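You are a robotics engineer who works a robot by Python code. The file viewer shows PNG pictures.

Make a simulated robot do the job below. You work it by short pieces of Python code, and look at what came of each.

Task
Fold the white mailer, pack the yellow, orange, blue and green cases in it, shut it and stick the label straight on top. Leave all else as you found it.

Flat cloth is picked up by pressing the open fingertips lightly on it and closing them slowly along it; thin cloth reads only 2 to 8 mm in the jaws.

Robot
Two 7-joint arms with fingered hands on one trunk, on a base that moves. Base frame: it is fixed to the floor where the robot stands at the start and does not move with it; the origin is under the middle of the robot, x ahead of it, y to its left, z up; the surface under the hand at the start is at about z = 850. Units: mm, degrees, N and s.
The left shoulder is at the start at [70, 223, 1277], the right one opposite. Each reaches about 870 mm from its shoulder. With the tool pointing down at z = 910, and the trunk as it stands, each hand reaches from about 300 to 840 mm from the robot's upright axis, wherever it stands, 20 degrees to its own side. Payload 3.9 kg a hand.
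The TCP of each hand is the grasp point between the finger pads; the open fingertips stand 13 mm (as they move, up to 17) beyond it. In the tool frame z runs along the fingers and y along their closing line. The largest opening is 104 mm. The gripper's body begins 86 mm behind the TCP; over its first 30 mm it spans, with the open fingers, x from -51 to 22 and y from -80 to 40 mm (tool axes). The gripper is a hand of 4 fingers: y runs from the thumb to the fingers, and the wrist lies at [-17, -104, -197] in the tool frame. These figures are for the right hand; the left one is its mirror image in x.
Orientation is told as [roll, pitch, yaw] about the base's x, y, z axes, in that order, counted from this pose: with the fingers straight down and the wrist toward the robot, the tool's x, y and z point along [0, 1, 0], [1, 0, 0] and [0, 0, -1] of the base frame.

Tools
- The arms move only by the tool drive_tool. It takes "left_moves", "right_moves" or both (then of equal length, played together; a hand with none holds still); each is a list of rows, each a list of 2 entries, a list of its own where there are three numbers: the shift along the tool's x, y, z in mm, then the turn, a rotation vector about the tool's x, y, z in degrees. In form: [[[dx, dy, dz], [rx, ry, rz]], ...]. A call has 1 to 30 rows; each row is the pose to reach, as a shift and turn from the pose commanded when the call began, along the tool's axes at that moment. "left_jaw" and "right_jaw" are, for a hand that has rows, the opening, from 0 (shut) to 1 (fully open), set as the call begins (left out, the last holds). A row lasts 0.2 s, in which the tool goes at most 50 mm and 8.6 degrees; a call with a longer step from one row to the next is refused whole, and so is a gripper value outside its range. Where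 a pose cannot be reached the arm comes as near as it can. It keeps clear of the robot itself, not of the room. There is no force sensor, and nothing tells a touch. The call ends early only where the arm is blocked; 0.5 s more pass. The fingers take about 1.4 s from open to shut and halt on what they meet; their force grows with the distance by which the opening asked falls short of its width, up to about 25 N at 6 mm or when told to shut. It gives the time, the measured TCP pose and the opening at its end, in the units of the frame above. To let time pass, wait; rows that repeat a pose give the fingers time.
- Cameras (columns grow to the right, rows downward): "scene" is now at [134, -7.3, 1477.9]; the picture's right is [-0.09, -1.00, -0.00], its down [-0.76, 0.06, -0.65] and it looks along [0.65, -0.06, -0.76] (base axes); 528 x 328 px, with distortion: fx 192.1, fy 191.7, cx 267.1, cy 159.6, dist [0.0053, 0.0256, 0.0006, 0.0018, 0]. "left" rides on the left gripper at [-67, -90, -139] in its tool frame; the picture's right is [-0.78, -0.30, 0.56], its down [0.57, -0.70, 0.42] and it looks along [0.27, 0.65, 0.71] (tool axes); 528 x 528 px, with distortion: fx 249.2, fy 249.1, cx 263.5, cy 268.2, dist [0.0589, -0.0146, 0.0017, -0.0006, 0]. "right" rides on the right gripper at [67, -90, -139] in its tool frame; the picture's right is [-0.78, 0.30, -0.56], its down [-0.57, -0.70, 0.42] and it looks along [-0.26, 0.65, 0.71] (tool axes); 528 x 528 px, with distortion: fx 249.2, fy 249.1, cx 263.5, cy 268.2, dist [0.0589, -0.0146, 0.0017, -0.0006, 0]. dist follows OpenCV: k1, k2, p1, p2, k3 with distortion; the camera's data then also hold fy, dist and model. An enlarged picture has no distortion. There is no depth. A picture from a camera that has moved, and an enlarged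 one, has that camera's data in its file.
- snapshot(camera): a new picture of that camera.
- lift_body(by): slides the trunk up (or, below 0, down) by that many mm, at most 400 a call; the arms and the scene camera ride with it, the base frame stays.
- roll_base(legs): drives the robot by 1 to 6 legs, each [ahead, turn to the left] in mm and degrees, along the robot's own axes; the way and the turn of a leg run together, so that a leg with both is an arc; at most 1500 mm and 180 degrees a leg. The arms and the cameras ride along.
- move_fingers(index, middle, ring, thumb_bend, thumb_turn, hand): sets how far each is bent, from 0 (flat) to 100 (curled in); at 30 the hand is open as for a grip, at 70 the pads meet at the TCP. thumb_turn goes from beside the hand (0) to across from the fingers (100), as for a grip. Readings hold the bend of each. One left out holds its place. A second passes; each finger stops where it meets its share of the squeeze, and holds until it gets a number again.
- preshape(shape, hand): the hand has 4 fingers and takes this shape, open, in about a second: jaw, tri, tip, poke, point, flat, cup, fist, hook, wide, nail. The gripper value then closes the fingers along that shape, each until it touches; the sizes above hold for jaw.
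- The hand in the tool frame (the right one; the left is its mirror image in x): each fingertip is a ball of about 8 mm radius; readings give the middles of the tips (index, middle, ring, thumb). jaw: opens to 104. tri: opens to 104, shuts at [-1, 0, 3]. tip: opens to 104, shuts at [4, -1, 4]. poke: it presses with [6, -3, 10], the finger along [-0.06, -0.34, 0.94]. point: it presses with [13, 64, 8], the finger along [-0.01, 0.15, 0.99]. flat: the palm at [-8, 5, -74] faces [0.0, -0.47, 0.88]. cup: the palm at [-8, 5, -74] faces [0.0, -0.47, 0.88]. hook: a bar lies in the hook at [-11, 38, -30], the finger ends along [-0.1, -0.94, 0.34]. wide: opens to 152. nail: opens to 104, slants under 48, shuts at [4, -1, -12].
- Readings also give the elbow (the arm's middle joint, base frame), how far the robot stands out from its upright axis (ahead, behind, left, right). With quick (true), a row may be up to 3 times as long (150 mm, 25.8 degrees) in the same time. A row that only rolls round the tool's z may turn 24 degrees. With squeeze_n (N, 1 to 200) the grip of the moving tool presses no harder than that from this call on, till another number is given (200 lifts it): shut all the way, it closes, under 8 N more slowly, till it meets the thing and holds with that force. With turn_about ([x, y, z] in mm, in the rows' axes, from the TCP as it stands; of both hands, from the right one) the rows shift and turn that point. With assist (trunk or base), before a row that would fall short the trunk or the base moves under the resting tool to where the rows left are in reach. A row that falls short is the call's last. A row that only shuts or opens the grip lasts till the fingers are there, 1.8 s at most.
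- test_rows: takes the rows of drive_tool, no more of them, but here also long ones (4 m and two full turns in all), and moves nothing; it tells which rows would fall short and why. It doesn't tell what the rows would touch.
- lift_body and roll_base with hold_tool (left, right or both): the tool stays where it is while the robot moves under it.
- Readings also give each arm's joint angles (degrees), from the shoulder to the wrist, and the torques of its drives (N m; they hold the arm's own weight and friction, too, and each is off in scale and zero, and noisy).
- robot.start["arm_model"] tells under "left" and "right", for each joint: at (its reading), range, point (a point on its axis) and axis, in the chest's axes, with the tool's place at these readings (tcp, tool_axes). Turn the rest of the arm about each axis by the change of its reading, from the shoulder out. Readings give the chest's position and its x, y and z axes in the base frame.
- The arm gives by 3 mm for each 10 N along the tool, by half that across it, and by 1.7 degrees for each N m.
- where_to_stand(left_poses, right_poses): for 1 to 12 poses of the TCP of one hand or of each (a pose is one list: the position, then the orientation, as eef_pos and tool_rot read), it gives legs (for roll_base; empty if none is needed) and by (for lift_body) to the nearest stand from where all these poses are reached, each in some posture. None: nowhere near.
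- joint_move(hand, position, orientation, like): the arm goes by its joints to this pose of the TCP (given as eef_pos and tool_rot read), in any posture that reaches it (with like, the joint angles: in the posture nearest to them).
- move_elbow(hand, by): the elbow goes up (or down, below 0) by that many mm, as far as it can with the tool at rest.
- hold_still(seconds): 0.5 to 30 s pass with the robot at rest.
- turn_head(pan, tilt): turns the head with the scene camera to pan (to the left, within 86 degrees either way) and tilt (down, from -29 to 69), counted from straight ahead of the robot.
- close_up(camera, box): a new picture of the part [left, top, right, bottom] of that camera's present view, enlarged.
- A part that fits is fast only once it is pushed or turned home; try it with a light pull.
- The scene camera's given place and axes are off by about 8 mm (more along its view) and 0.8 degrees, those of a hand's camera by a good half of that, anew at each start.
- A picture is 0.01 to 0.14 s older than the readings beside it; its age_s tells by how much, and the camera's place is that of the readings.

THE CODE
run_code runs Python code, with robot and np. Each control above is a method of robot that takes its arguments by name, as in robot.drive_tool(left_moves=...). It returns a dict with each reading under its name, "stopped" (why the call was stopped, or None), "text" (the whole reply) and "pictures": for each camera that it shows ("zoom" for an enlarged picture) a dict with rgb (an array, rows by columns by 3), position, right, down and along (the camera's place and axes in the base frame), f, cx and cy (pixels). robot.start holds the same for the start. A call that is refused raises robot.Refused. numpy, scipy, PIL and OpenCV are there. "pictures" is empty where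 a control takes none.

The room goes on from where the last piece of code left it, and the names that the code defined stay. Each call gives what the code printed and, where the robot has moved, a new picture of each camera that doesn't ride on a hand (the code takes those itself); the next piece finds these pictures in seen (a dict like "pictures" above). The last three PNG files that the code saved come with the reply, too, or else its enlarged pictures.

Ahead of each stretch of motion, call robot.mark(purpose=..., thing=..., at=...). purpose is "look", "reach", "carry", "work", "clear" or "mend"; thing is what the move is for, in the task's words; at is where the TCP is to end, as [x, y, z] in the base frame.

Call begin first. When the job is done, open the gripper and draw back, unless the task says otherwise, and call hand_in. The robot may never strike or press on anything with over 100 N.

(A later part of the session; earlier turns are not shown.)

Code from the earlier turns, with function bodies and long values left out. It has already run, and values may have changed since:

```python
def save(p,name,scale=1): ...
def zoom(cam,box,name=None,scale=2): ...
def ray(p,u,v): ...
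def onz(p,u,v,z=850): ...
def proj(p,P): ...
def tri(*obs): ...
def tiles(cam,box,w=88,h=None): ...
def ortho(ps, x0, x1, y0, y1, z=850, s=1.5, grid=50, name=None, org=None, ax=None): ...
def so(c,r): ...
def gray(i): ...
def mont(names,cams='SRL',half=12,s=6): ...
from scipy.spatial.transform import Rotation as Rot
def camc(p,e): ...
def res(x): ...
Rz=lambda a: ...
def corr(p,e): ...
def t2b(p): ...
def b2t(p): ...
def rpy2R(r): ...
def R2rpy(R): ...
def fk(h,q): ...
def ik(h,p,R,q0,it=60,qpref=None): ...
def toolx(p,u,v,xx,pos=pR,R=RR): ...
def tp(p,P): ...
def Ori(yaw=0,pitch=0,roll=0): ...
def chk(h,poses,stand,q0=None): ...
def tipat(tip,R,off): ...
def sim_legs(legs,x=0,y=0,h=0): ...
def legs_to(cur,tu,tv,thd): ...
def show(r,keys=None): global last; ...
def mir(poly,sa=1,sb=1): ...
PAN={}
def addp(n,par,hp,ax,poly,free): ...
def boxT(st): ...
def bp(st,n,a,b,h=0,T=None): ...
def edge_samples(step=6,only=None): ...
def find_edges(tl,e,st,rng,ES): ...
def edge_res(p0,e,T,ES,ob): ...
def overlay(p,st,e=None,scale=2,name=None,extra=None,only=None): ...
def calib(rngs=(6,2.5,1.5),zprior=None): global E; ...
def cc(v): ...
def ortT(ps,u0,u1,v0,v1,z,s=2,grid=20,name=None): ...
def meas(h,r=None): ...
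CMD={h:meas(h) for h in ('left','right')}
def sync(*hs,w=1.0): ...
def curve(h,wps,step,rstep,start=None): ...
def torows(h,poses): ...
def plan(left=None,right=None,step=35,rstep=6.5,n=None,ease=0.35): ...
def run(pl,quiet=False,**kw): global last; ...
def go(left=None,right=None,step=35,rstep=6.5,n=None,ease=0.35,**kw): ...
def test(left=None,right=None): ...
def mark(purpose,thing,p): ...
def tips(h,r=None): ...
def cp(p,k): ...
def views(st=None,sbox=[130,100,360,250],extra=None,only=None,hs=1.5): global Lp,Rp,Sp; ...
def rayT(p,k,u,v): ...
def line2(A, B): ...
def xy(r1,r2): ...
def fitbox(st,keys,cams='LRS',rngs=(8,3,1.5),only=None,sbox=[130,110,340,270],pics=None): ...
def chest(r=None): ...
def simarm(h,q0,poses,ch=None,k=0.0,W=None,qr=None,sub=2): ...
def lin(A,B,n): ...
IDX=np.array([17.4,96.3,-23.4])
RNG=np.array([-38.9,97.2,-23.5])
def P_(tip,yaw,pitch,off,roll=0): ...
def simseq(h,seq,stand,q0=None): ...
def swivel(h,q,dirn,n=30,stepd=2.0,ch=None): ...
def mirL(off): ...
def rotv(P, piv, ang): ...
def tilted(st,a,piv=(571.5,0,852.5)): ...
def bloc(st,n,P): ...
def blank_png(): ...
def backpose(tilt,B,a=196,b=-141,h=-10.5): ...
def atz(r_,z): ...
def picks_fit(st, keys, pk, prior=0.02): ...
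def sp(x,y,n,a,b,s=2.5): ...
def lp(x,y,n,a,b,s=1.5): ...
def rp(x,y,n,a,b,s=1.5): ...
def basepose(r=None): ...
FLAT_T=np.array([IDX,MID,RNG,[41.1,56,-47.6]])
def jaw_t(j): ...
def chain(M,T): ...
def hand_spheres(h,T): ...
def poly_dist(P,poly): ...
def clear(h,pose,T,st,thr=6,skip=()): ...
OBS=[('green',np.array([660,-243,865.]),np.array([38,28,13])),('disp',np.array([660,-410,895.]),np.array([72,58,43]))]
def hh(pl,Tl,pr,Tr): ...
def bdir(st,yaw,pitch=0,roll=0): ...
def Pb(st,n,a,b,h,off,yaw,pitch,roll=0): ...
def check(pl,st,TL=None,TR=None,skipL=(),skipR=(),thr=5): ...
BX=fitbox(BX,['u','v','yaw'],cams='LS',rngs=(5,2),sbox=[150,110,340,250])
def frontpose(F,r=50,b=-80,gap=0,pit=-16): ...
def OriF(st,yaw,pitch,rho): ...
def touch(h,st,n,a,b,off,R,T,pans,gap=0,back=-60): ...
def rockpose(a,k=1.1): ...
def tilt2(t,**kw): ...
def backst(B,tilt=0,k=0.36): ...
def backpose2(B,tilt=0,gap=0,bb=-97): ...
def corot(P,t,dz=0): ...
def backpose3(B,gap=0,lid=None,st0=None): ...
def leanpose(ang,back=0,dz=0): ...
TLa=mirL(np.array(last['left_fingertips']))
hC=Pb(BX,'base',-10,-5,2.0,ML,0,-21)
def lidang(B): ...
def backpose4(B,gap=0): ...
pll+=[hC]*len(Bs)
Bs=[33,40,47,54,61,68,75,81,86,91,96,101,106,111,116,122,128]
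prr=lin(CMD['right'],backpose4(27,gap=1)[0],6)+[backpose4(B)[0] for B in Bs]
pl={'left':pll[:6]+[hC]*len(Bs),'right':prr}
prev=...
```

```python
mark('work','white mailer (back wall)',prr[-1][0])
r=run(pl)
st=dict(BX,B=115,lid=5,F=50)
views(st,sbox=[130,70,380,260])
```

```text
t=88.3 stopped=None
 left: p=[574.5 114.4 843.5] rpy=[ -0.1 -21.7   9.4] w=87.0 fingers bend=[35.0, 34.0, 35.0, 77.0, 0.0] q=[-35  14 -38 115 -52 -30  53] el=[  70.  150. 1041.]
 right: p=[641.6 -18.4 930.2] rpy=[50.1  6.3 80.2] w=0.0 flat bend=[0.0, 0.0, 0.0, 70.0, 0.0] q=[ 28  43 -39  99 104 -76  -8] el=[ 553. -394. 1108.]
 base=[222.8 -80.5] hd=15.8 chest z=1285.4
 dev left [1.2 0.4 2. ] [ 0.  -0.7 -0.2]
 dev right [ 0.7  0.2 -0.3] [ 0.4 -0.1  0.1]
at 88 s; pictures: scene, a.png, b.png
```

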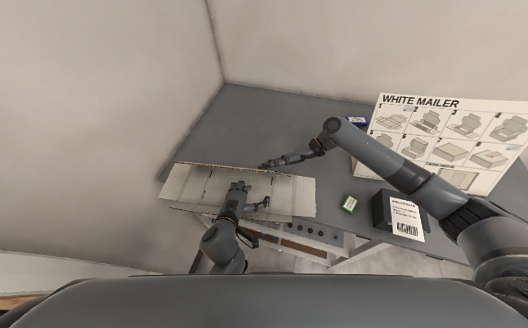

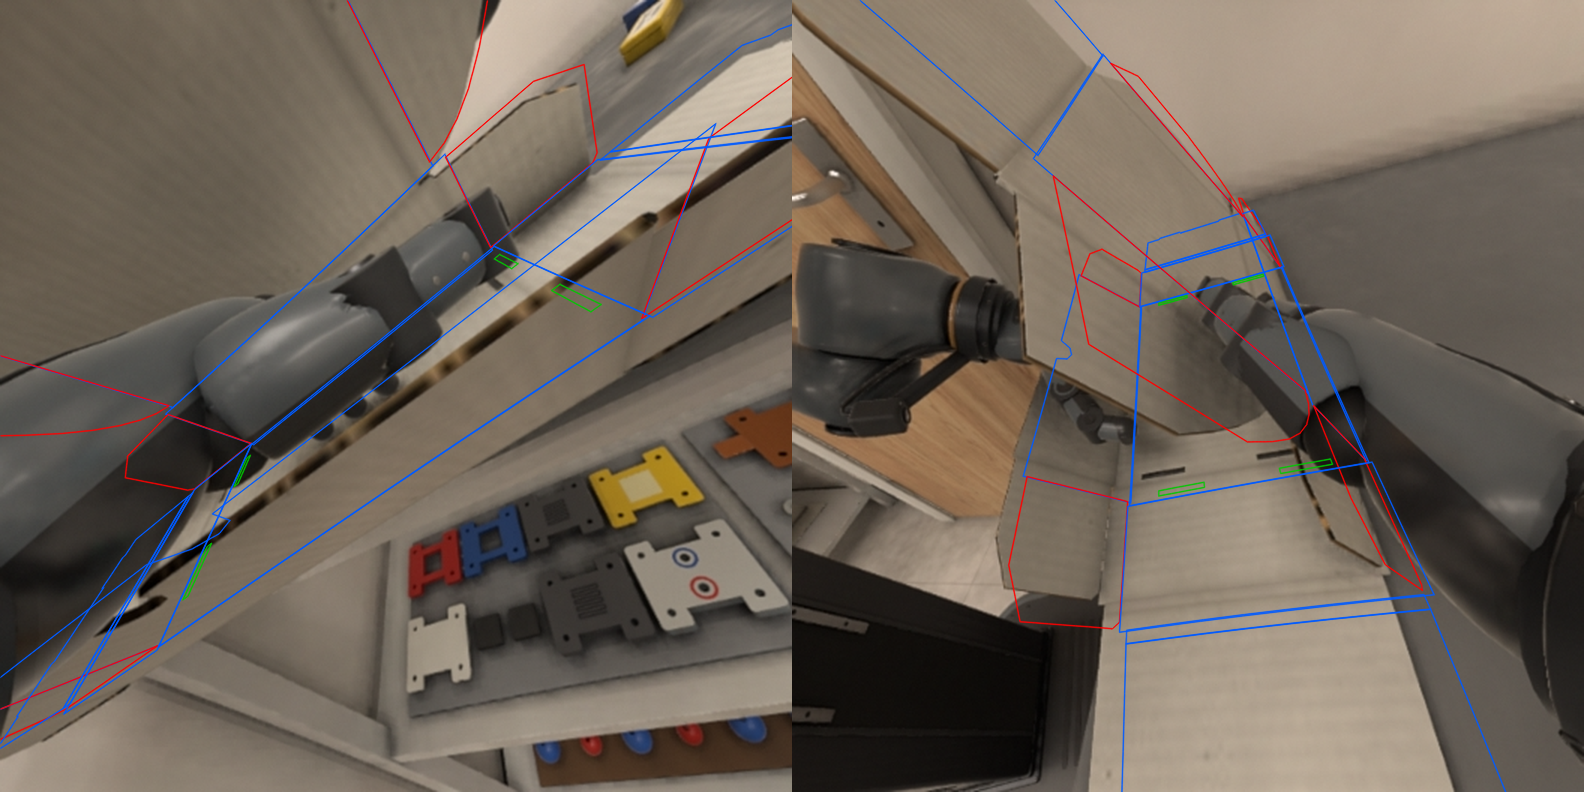

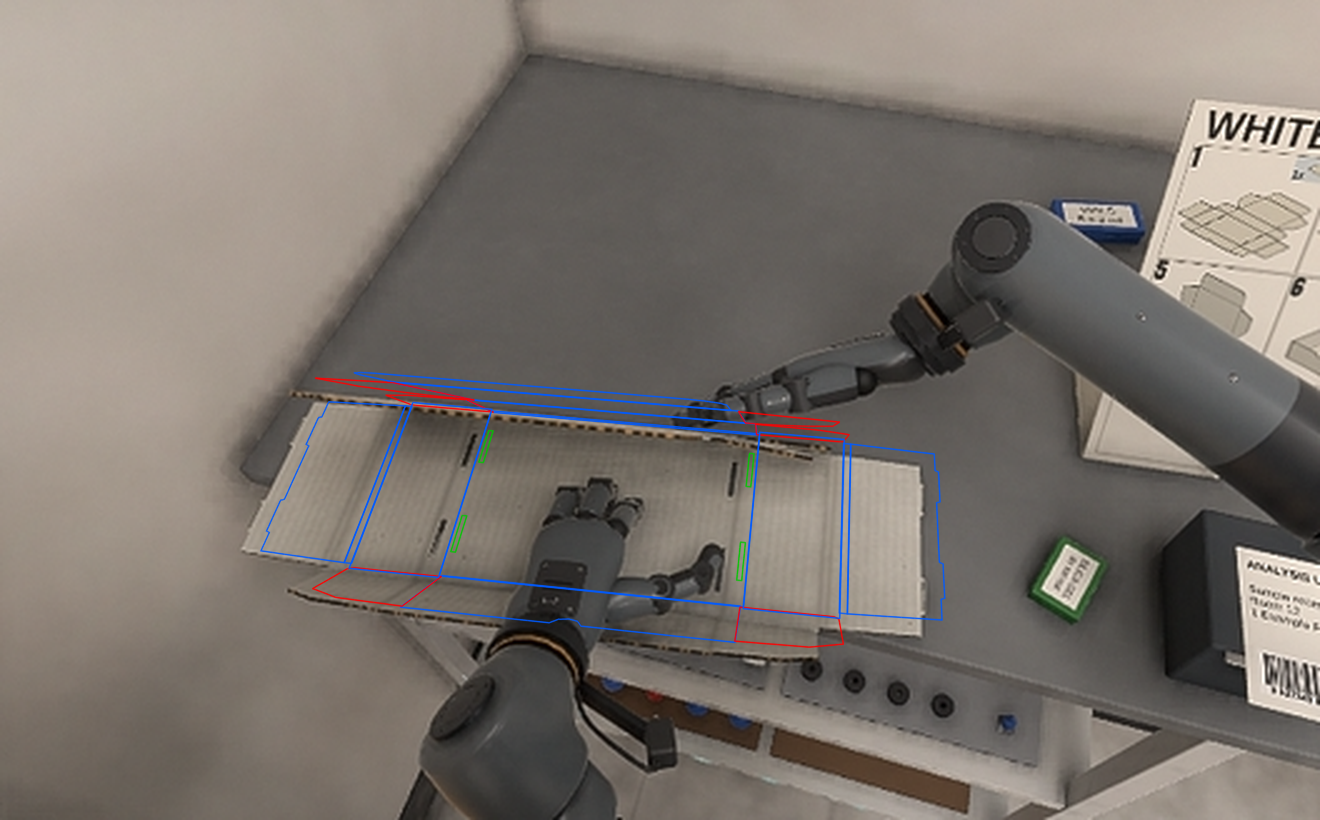

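```python
pk=[sp(243,550,'iL',-75,277),sp(921,634,'iR',-75,-277),sp(921,465,'iR',75,-277),sp(733,479,'base',42.5,-118),sp(469,450,'base',42.5,118),rp(1163,473,'base',-42.5,-118)]
s1=picks_fit(dict(BX,B=120,lid=2,F=50),['u','v','yaw'],pk)
s1=picks_fit(s1,['B','lid','dR','F','eBR'],[lp(578,86,'eBR',137,-197.4),rp(1024,360,'dR',282,-178),rp(1181,432,'dR',222,-178),rp(1012,194,'lid',304,-113),rp(997,176,'lid',310,-113),sp(290,591,'eFL',-137,197),sp(815,658,'eFR',-137,-197)])
views(s1,sbox=[130,70,380,260])
print(bloc(s1,'B',tips('right')).round(1)); print(bloc(s1,'base',tips('left')).round(1))
```

```text
{'u': 620.2, 'v': 152.4, 'yaw': 8.4} [1.2 1.  1.2 0.6 0.8 2.4]
{'B': 117.8, 'lid': 5.2, 'dR': 6.7, 'F': 49.7, 'eBR': 3.1} [1.1 0.9 1.1 1.9 2.2 0.3 2.4]
[[ 183.8  -79.4   -4.9]
 [ 154.6  -76.3   -7.5]
 [ 132.   -94.9  -12.4]
 [ 221.3 -114.4  -12.6]]
[[   1.3  -40.4    5. ]
 [   1.9  -18.8    5. ]
 [  -1.6    4.4    7.6]
 [ -52.3 -113.6   49.5]]
at 88 s; pictures: a.png, b.png
```

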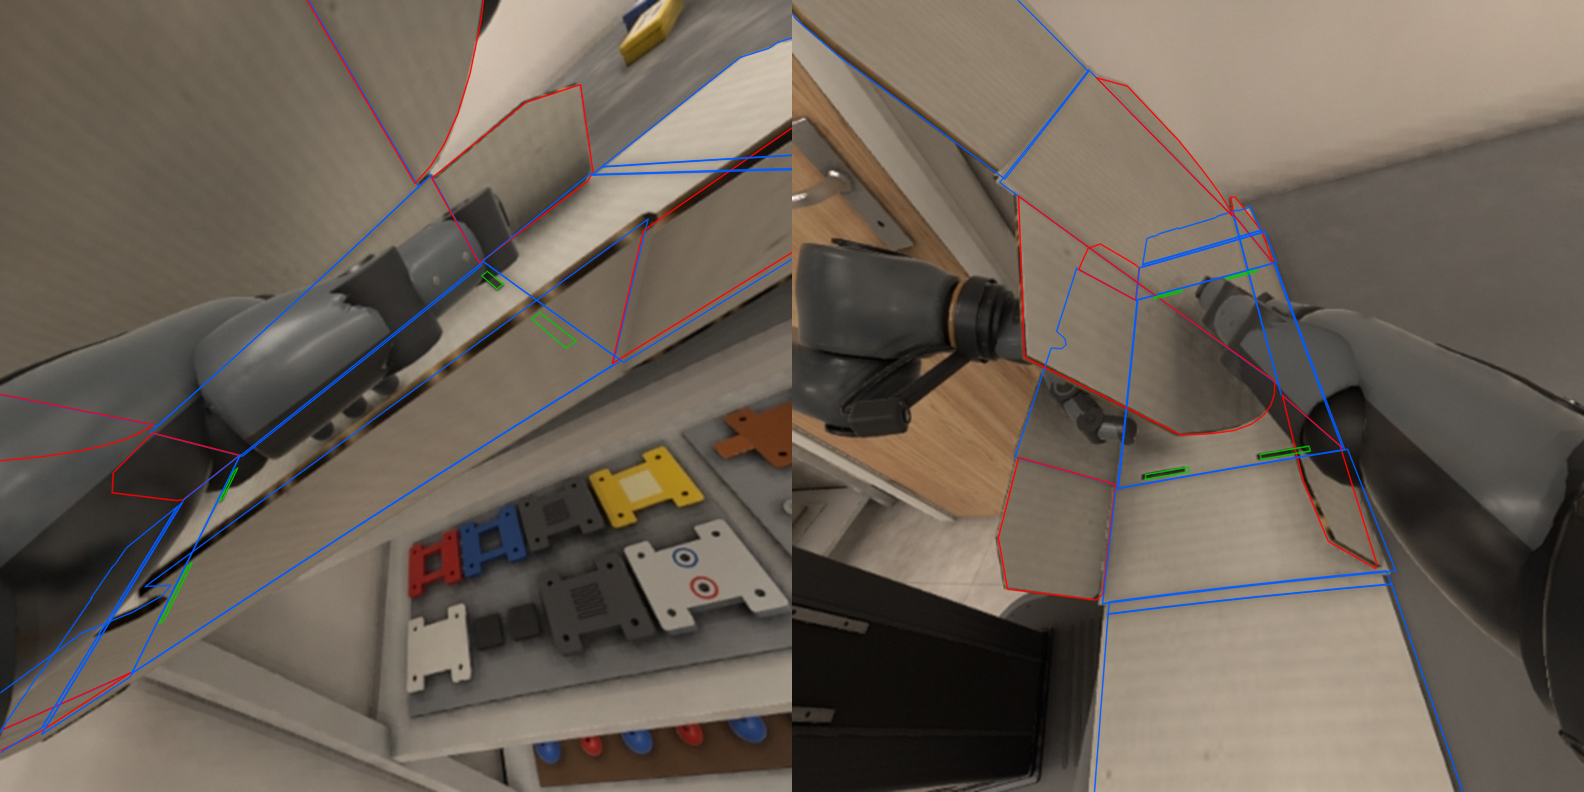

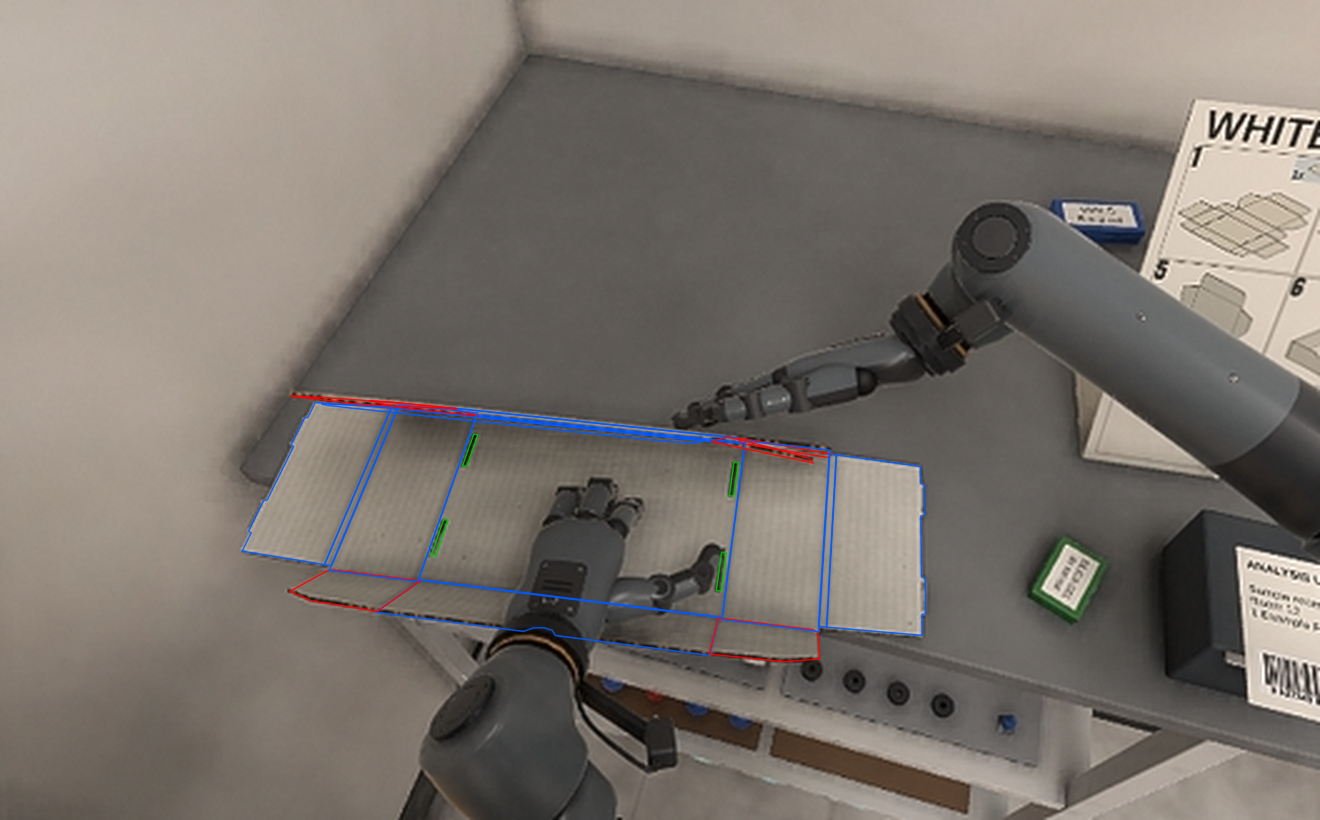

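```python
BX.update(u=s1['u'],v=s1['v'],yaw=s1['yaw'],F=50)
TLn=mirL(np.array(last['left_fingertips']))
def lid_on(st,pose,T,h='left'):
    N_,C,Rr_=hand_spheres(h,T); Cw=pose[0]+C@pose[1].T
    for l in np.arange(-100,6,1.):
        TT=boxT(dict(st,lid=l)); 
        for m in ('lid','tuck','dR','dL'):
            Rm,t=TT[m]; d=poly_dist((Cw-t)@np.linalg.inv(Rm).T,PAN[m]['poly'])*st['scale']-Rr_
            if d.min()<0: return l-1,m+':'+N_[d.argmin()]
    return 5,None
for back in (0,15,30):
    hp=(meas('left')[0]-back*Rz(BX['yaw'])[:,0],meas('left')[1])
    print(back,[(B,)+lid_on(dict(BX,B=B),hp,TLn) for B in (135,145,155,165,172,177)])
print(last['right_fingertips'], last['right_bend'])
for B in [128,135,145,155,165,172]:
    p,c,s=backpose4(B); print(B,p[0].round(),R2rpy(p[1]).round(),c,hh(hC,TLa,p,FLAT_T),bloc(s,'B',p[0]+FLAT_T@p[1].T).round().tolist())
```

```text
0 [(135, 5, None), (145, np.float64(2.0), 'lid:mid1'), (155, np.float64(-30.0), 'lid:mid1'), (165, np.float64(-101.0), 'lid:mid3'), (172, np.float64(-101.0), 'lid:mid3'), (177, np.float64(-101.0), 'lid:mid3')]
15 [(135, 5, None), (145, 5, None), (155, np.float64(-14.0), 'lid:mid1'), (165, np.float64(-38.0), 'lid:mid1'), (172, np.float64(-55.0), 'lid:mid2'), (177, np.float64(-66.0), 'lid:mid2')]
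30 [(135, 5, None), (145, 5, None), (155, np.float64(-5.0), 'lid:mid1'), (165, np.float64(-27.0), 'lid:mid1'), (172, np.float64(-41.0), 'lid:mid1'), (177, np.float64(-50.0), 'lid:mid1')]
[[16.8, 96.7, -25.6], [-10.7, 107.4, -21.3], [-38.4, 96.3, -24.4], [41.6, 55.8, -47.4]] [0.0, 0.0, 0.0, 70.0, 0.0]
128 [627.  -6. 930.] [50.  7. 79.] lid:mid3 idx2-mid3:48 [[188.0, -66.0, -13.0], [158.0, -66.0, -9.0], [135.0, -82.0, -12.0], [223.0, -101.0, -29.0]]
135 [618.  -6. 928.] [51.  8. 77.] B:rng3 idx2-mid3:41 [[186.0, -66.0, -19.0], [157.0, -66.0, -11.0], [134.0, -83.0, -10.0], [219.0, -100.0, -39.0]]
145 [608.  -7. 921.] [49.  8. 76.] B:rng3 idx2-mid3:32 [[185.0, -66.0, -26.0], [157.0, -67.0, -14.0], [135.0, -84.0, -10.0], [216.0, -99.0, -51.0]]
155 [598.  -9. 913.] [47.  8. 75.] B:rng3 idx2-mid3:23 [[184.0, -66.0, -33.0], [158.0, -68.0, -17.0], [137.0, -85.0, -10.0], [211.0, -98.0, -62.0]]
165 [589. -10. 903.] [45.  8. 74.] B:rng3 idx1-idx3:14 [[183.0, -66.0, -39.0], [160.0, -68.0, -20.0], [140.0, -87.0, -10.0], [206.0, -98.0, -73.0]]
172 [582. -10. 896.] [44.  8. 73.] B:rng3 th2-idx3:7 [[182.0, -66.0, -43.0], [161.0, -69.0, -22.0], [143.0, -87.0, -10.0], [202.0, -97.0, -79.0]]
at 88 s; pictures: none, as the robot has not moved
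```

```python
def backpose5(B,gap=0):
    st=dict(BX,B=B,lid=min(5,np.interp(B,[140,155,165,172,180],[5,-5,-27,-41,-55])),dR=4)
    R=OriF(st,np.interp(B,[120,175],[95,86]),np.interp(B,[120,175],[-5,0]),np.interp(B,[118,135,175],[54,58,52]))
    a=np.interp(B,[120,135,175],[134,134,138]); b=np.interp(B,[120,140,175],[-93,-90,-90])
    return (tipat(bp(st,'B',a,b,-10+gap*-1),R,RNG),R),st
Bs=[130,136,142,148,154,160,165,170,174,177]
prr=[backpose5(B,-g)[0] for B,g in zip(Bs,np.linspace(0,4,len(Bs)))]
ax=Rz(BX['yaw'])[:,0]
bk=[0,0,0,10,24,32,32,32,32,32]; up=[0,0,6,9,9,7,2,1,1,1]
pll=[(hC[0]-ax*b_+[0,0,u_],hC[1]) for b_,u_ in zip(bk,up)]
pl={'left':pll,'right':prr}
prev=CMD['right']
for (p,R),B,L in zip(prr,Bs,pll):
    s=backpose5(B)[1]
    print(B,p.round(),R2rpy(R).round(),round(np.linalg.norm(p-prev[0]),1),round(np.degrees(Rot.from_matrix(R@prev[1].T).magnitude()),1),clear('right',(p,R),FLAT_T,s,3),hh(L,TLa,(p,R),FLAT_T),clear('left',L,TLa,s,0,('base',))); prev=(p,R)
test(pll,prr)
check(pl,None,TLa,FLAT_T,thr=-50)
```

```text
130 [625. -16. 929.] [50.  7. 78.] 16.1 1.8 {'B': 'mid3:-0', 'lid': 'mid3:-1'} idx2-mid3:49 {'F': 'th1:-1', 'table': 'mid3:-6'}
136 [618. -14. 927.] [51.  8. 77.] 7.4 1.8 {'B': 'rng3:-0', 'lid': 'mid3:1'} idx2-mid3:43 {'F': 'th1:-1', 'table': 'mid3:-6'}
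142 [612. -13. 923.] [50.  8. 76.] 7.8 1.2 {'B': 'rng3:-1'} idx2-mid3:35 {'table': 'mid3:-0'}
148 [606. -13. 918.] [49.  8. 76.] 7.7 1.1 {'B': 'rng3:-1'} idx1-idx3:34 {'lid': 'mid1:-3'}
154 [600. -13. 913.] [48.  8. 75.] 7.6 1.1 {'B': 'rng3:-2'} idx2-idx3:38 {'lid': 'mid1:-6', 'tuck': 'wrist:-6'}
160 [595. -12. 907.] [47.  9. 74.] 7.6 1.1 {'B': 'rng3:-2'} idx2-idx3:38 {'F': 'th1:-2', 'lid': 'mid1:-1'}
165 [591. -12. 902.] [46.  9. 74.] 6.4 0.9 {'B': 'rng3:-2'} idx2-idx3:36 {'F': 'th1:-7', 'table': 'mid3:-4'}
170 [588. -11. 896.] [46.  9. 73.] 6.3 0.9 {'B': 'rng3:-3'} idx2-idx3:31 {'F': 'th1:-8', 'table': 'mid3:-5'}
174 [586. -11. 892.] [45.  9. 73.] 5.1 0.7 {'base': 'rng3:3', 'B': 'rng3:-3'} idx2-idx3:28 {'F': 'th1:-8', 'table': 'mid3:-5'}
177 [585. -11. 888.] [45.  9. 72.] 3.6 0.2 {'base': 'rng3:-1', 'B': 'rng3:-4', 'lid': 'mid3:2', 'table': 'rng3:1'} idx2-idx3:26 {'F': 'th1:-8', 'table': 'mid3:-5'}
every row is in reach
left fingertips at the last pose, as now bent (base frame): [[599.0, -76.0, 857.0], [604.0, -54.0, 858.0], [604.0, -31.0, 860.0], [535.0, -140.0, 903.0]]
right fingertips at the last pose, as now bent (base frame): [[616.0, -107.0, 901.0], [633.0, -111.0, 877.0], [645.0, -134.0, 862.0], [595.0, -134.0, 940.0]]
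3 L {} R {} idx1-idx3:34
7 L {} R {} idx2-idx3:31
8 L {} R {} idx2-idx3:28
9 L {} R {} idx2-idx3:26
left q [-42.  14. -38. 117. -57. -27.  55.] el [  40.  136. 1061.] max v 151 err 0
right q [ 19.  46. -44. 113.  88. -63.   4.] el [ 513. -426. 1093.] max v -405 err 0
at 88 s; pictures: scene
```

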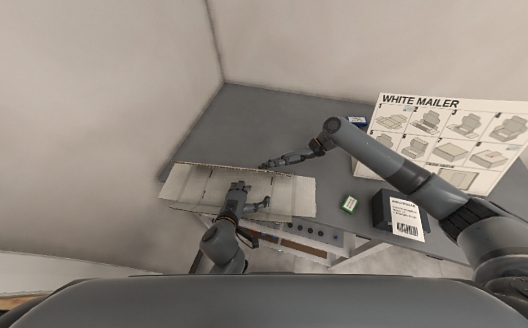

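```python
mark('work','white mailer (back wall crease)',prr[-1][0])
r=run(pl)
st=dict(BX,B=168,lid=-35,F=42)
views(st,sbox=[130,100,380,290])
print(bloc(st,'base',tips('right')).round(1), r['right_bend'])
```

```text
t=91.0 stopped=None
 left: p=[542.5 109.1 844.6] rpy=[ -0.2 -21.5   9.5] w=86.9 fingers bend=[35.0, 34.0, 35.0, 77.0, 0.0] q=[-42  15 -38 117 -58 -26  56] el=[  41.  137. 1060.]
 right: p=[585.1 -10.8 887.8] rpy=[44.8  8.7 72.1] w=0.0 flat bend=[0.0, 0.0, 0.0, 70.0, 0.0] q=[ 19  47 -45 113  89 -62   3] el=[ 513. -426. 1093.]
 base=[222.7 -80.5] hd=15.8 chest z=1286.4
 dev left [ 0.9 -0.2  2.1] [-0.1 -0.5 -0.2]
 dev right [-0.1  0.1 -0.4] [ 0.4 -0.2 -0.3]
[[ -8.4 -68.4  46.8]
 [  7.3 -69.5  22.6]
 [ 24.3 -88.1   7.8]
 [-26.  -98.8  85.9]] [0.0, 0.0, 0.0, 70.0, 0.0]
at 91 s; pictures: scene, a.png, b.png
```

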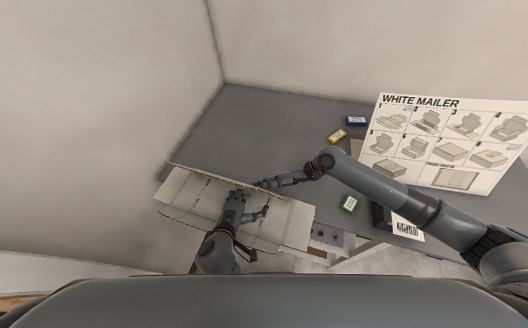

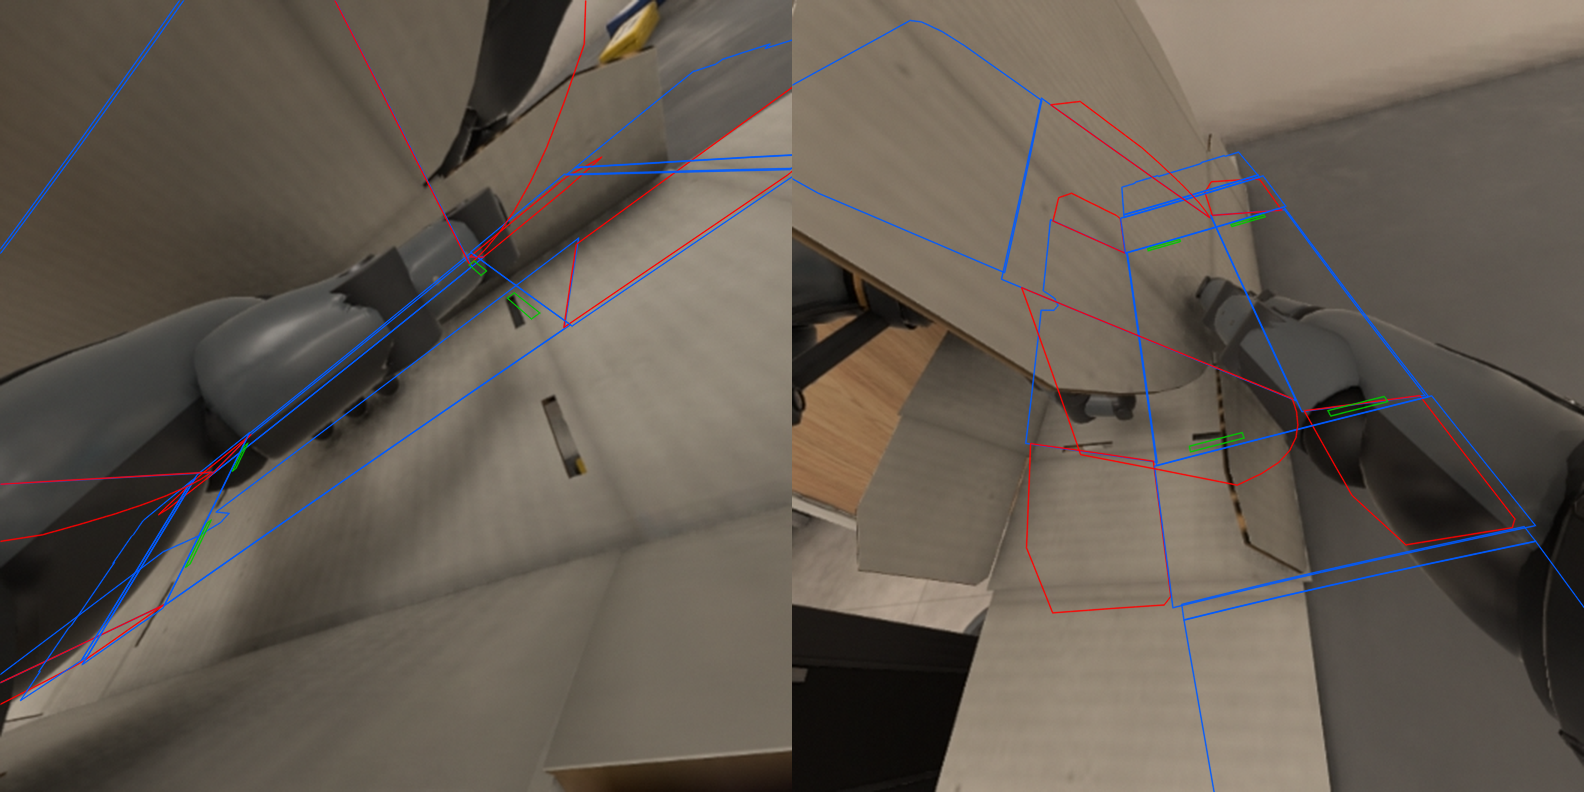

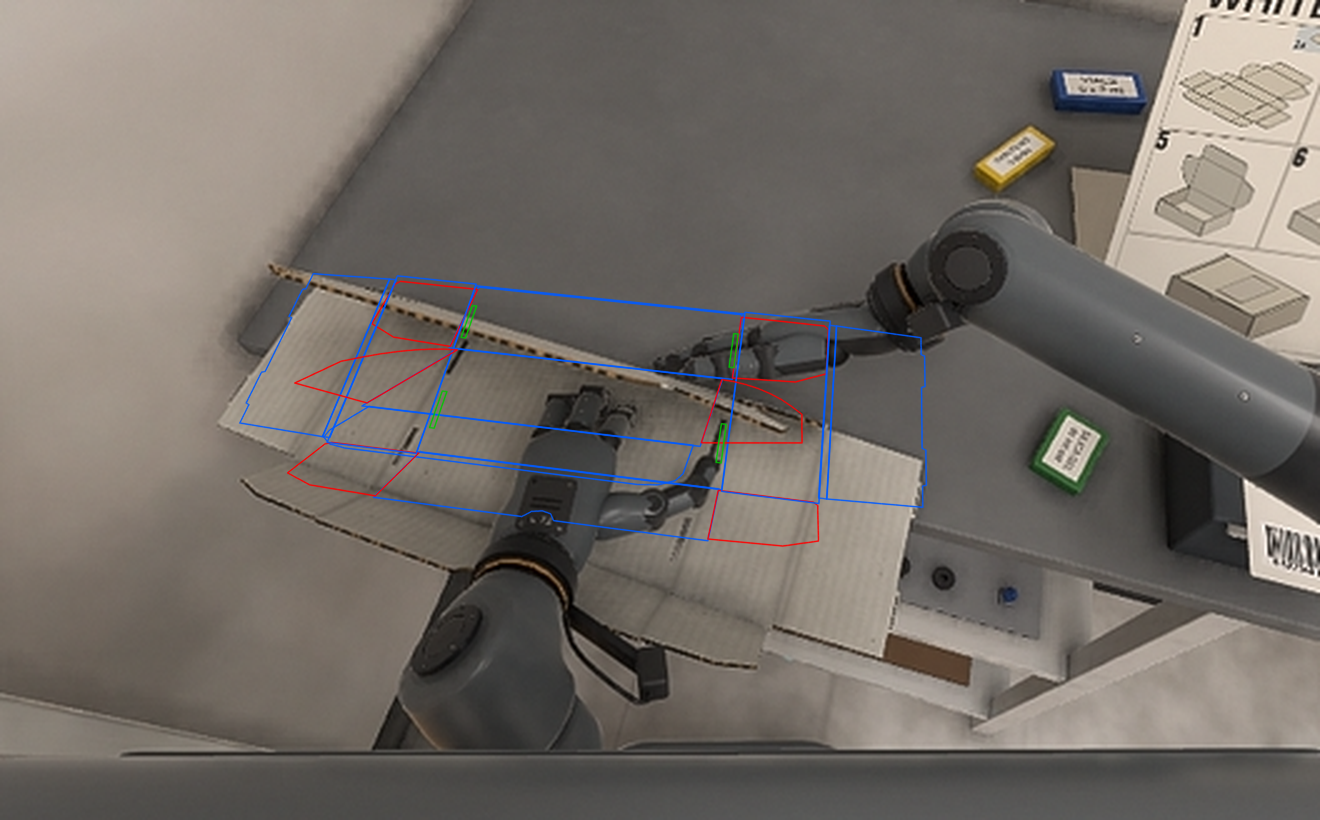

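```python
pk=[sp(220,423,'iL',-75,277),sp(883,657,'iR',-75,-277),sp(920,463,'iR',75,-277),sp(680,538,'base',-42.5,-118),sp(405,446,'base',-42.5,118),rp(1087,446,'base',-42.5,-118),lp(564,436,'base',-42.5,-118),rp(1310,580,'oR',82,-198),rp(988,590,'oR',-82,-198)]
s1=picks_fit(dict(BX,u=560,v=150,yaw=-4,B=120,lid=2,F=50),['u','v','yaw','pitch','roll','z'],pk)
s1=picks_fit(s1,['B','lid','dR','F','eBR'],[lp(657,46,'eBR',137,-197.4),rp(1247,541,'eBR',137,-197.4),sp(240,481,'eFL',-137,197),sp(755,665,'eFR',-137,-197),rp(859,570,'eFR',-137,-197),sp(786,429,'dR',282,-178),sp(270,268,'dL',282,178)])
views(s1,sbox=[130,100,380,290])
print(tips('left').round(1)); print(bloc(s1,'B',tips('right')).round(1)); print(bloc(s1,'base',tips('left')).round(1))
```

```text
{'u': 561.0, 'v': 153.7, 'yaw': -2.9, 'pitch': 1.3, 'roll': -0.4, 'z': 851.4} [1.3 2.4 0.3 1.3 1.3 2.  2.8 1.2 1.1]
{'B': 123.0, 'lid': -10.0, 'dR': 2.1, 'F': 50.4, 'eBR': -5.9} [2.  1.3 2.2 1.6 1.2 4.1 0.5]
[[595.1 105.2 861.1]
 [592.9 128.7 860.6]
 [585.9 151.4 863.1]
 [552.7  25.7 906. ]]
[[ 132.9  -67.3  -14.3]
 [ 104.1  -65.1  -14.8]
 [  80.8  -79.9  -24.3]
 [ 171.9 -100.9  -25.1]]
[[  35.9  -46.1   10. ]
 [  32.5  -23.1    9.6]
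 [  24.4   -1.1   12.1]
 [  -2.8 -127.    53. ]]
at 91 s; pictures: a.png, b.png
```

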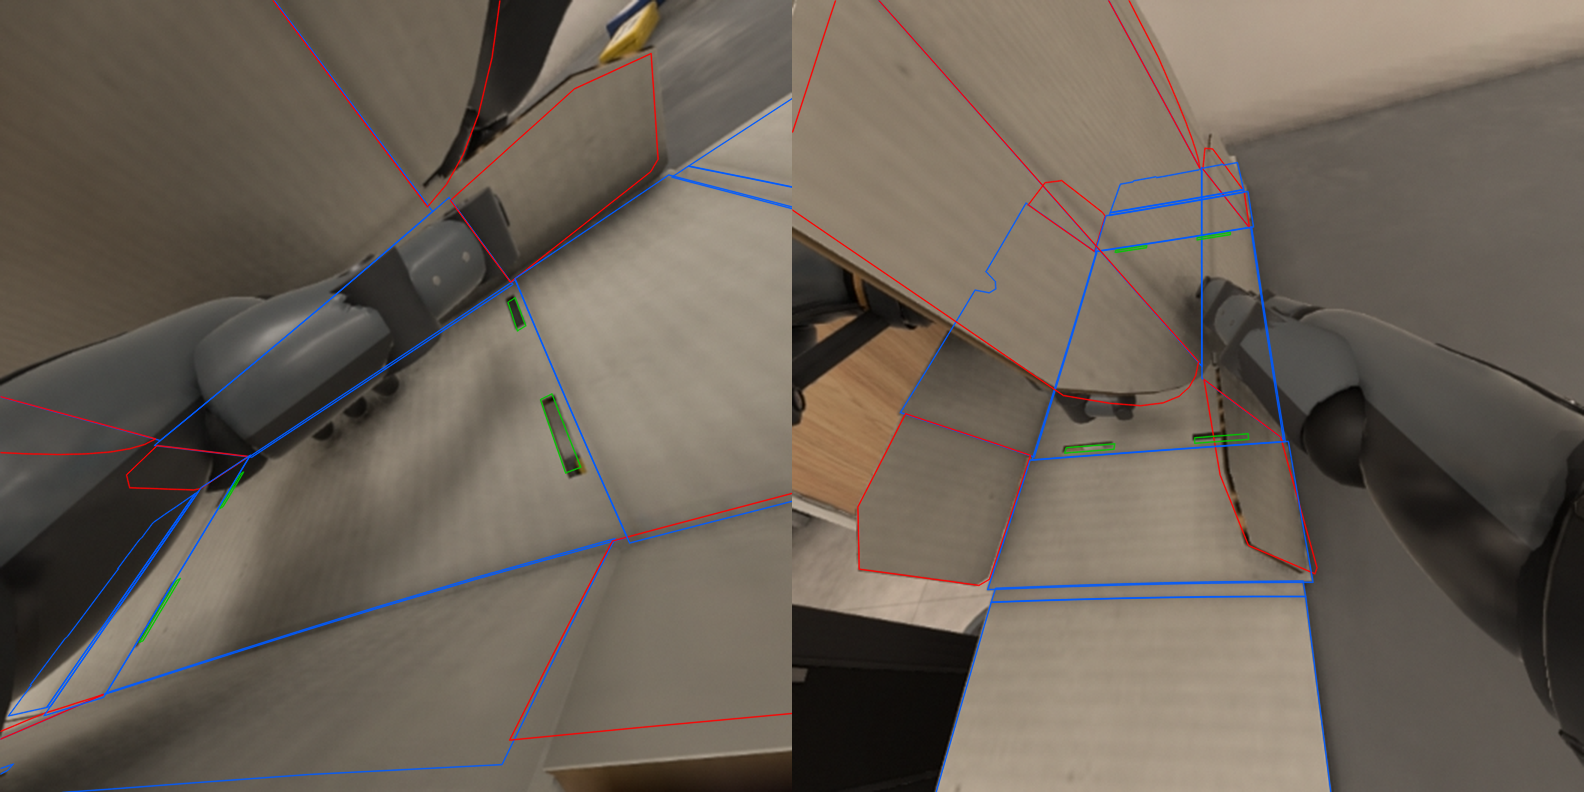

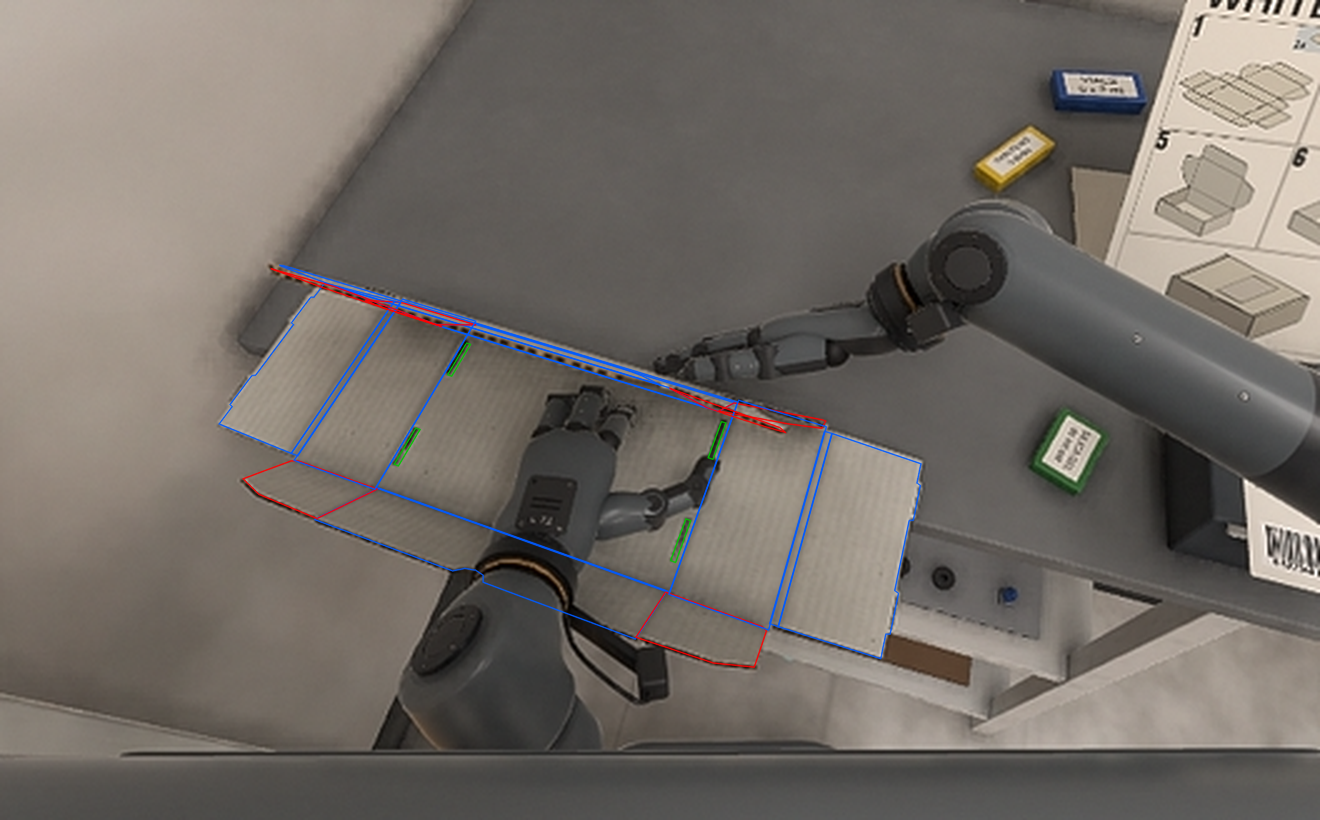

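```python
print(last['left_fingertips'])
BX.update(u=561.5,v=153.7,yaw=-2.9,F=52)
def backpose6(box,B,gap=0,dy=8):
    st=dict(box,B=B,lid=lidang(B)*min(1,B/50),dR=np.interp(B,[25,40,76,95,110],[3,5,6,6,3]))
    R=OriF(st,dy+np.interp(B,[25,76,100,120,175],[64,82,92,95,86]),np.interp(B,[76,120,175],[-12,-5,0]),np.interp(B,[40,76,95,118,135,175],[0,9,32,54,58,50]))
    a=np.interp(B,[25,76,100,120,135,175],[218,203,196,190,186,182])
    return touch('right',st,'B',a,np.interp(B,[25,76,115],[-90,-85,-66]),IDX,R,FLAT_T,('lid','dR','B','eBR'),gap)+(st,)
dxy=np.array([73,-10,0.])
fs=[0,0,0,0,.05,.17,.33,.5,.67,.83,.95,1]
Bs=[112,105,98,91,85,79,72,65,58,52,48,46]
prr=[];pll=[];sts=[]
for f_,B in zip(fs,Bs):
    box=dict(BX,u=BX['u']+dxy[0]*f_,v=BX['v']+dxy[1]*f_)
    p,c,s=backpose6(box,B,gap=2); prr.append(p); sts.append(s)
    pll.append((CMD['left'][0]+dxy*f_+[0,0,-1],CMD['left'][1]))
# blend in from the present pose
p0=CMD['right']
for i,w in enumerate([.35,.65,.9]):
    prr[i]=(prr[i][0]+(1-w)*(p0[0]-backpose6(BX,118,2)[0][0]),Rot.from_rotvec((1-w)*Rot.from_matrix(p0[1]@backpose6(BX,118,2)[0][1].T).as_rotvec()).as_matrix()@prr[i][1])
prev=p0
for (p,R),B,L,s in zip(prr,Bs,pll,sts):
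    print(B,p.round(),R2rpy(R).round(),round(np.linalg.norm(p-prev[0]),1),round(np.degrees(Rot.from_matrix(R@prev[1].T).magnitude()),1),clear('right',(p,R),FLAT_T,s,6),hh(L,TLa,(p,R),FLAT_T),clear('left',L,TLa,s,3,('base',))); prev=(p,R)
test(pll,prr)
check({'left':pll,'right':prr},None,TLa,FLAT_T,thr=-50)
```

```text
[[-12.5, 53.7, 3.5], [11.0, 55.1, 4.5], [34.5, 53.1, 0.9], [-84.2, 19.1, -58.2]]
112 [593. -12. 906.] [42.  5. 75.] 19.0 6.2 {'B': 'idx3:1', 'lid': 'idx3:1'} idx2-idx3:39 {'table': 'mid3:-6'}
105 [605. -16. 920.] [37.  1. 78.] 19.1 6.9 {'lid': 'idx3:4', 'dR': 'th3:6'} idx1-idx3:55 {'table': 'mid3:-6'}
98 [623. -19. 932.] [32. -3. 80.] 21.7 6.6 {'lid': 'th3:3', 'dR': 'th3:3'} idx1-idx3:77 {'table': 'mid3:-6'}
91 [647. -22. 934.] [26. -7. 81.] 24.2 7.3 {'lid': 'th3:3', 'dR': 'th3:2'} idx1-idx3:96 {'table': 'mid3:-6'}
85 [674. -25. 930.] [19. -9. 82.] 27.8 7.0 {'lid': 'th3:6', 'dR': 'th2:2'} idx1-idx3:111 {'table': 'mid3:-6'}
79 [706. -30. 925.] [ 12. -11.  82.] 33.3 7.0 {'dR': 'th1:2'} idx2-idx3:126 {'table': 'mid3:-6'}
72 [741. -34. 916.] [  8. -12.  82.] 36.6 4.7 {'dR': 'th1:2'} th2-th3:138 {'table': 'mid3:-6'}
65 [772. -38. 905.] [  6. -12.  80.] 32.4 2.6 {'dR': 'th1:2'} th2-th3:148 {'table': 'mid3:-6'}
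58 [799. -41. 891.] [  4. -12.  79.] 30.7 2.6 {'dR': 'th1:2'} th3-th2:157 {'table': 'mid3:-6'}
52 [821. -44. 879.] [  3. -12.  77.] 25.4 2.2 {'dR': 'th1:2'} idx2-th3:161 {'table': 'mid3:-6'}
48 [835. -46. 870.] [  2. -12.  76.] 17.0 1.5 {'dR': 'th1:2'} idx2-th3:163 {'table': 'mid3:-6'}
46 [841. -47. 865.] [  1. -12.  76.] 7.5 0.7 {'dR': 'th1:2'} idx2-th3:163 {'table': 'mid3:-6'}
every row is in reach
left fingertips at the last pose, as now bent (base frame): [[665.0, -108.0, 856.0], [670.0, -85.0, 857.0], [670.0, -62.0, 859.0], [602.0, -172.0, 902.0]]
right fingertips at the last pose, as now bent (base frame): [[821.0, -212.0, 911.0], [850.0, -217.0, 905.0], [870.0, -239.0, 909.0], [777.0, -237.0, 923.0]]
left q [-28.  10. -39. 110. -49. -34.  50.] el [ 109.  142. 1021.] max v 142 err 0
right q [ 27.  42. -37.  88.  80. -46. -39.] el [ 547. -395. 1101.] max v -395 err 0
at 91 s; pictures: scene
```

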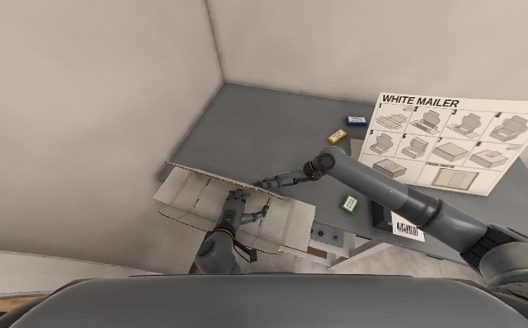

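```python
pll=[(p+[0,0,-2.5],R) for p,R in pll]
mark('mend','white mailer (slide it back onto the table)',pll[-1][0])
r=run({'left':pll,'right':prr})
st=dict(sts[-1],B=54)
views(st,sbox=[130,80,380,270]); print(r['left_fingertips'])
```

```text
t=93.9 stopped=None
 left: p=[614.6  99.3 843.7] rpy=[  0.3 -22.1   9.5] w=86.9 fingers bend=[35.0, 34.0, 35.0, 77.0, 0.0] q=[-26  13 -40 110 -51 -35  55] el=[ 110.  159. 1018.]
 right: p=[839.9 -47.4 864.9] rpy=[  1.2 -12.2  75.7] w=0.0 flat bend=[0.0, 0.0, 0.0, 70.0, 0.0] q=[ 27  42 -37  89  80 -46 -39] el=[ 550. -397. 1100.]
 base=[222.7 -80.5] hd=15.8 chest z=1285.3
 dev left [-0.   0.   4.7] [ 0.5 -1.   0. ]
 dev right [-1.  -0.5 -0.2] [ 0.1 -0.3 -0.2]
[[-12.5, 53.7, 3.5], [11.0, 55.1, 4.5], [34.5, 53.1, 0.9], [-84.2, 19.1, -58.2]]
at 94 s; pictures: scene, a.png, b.png
```

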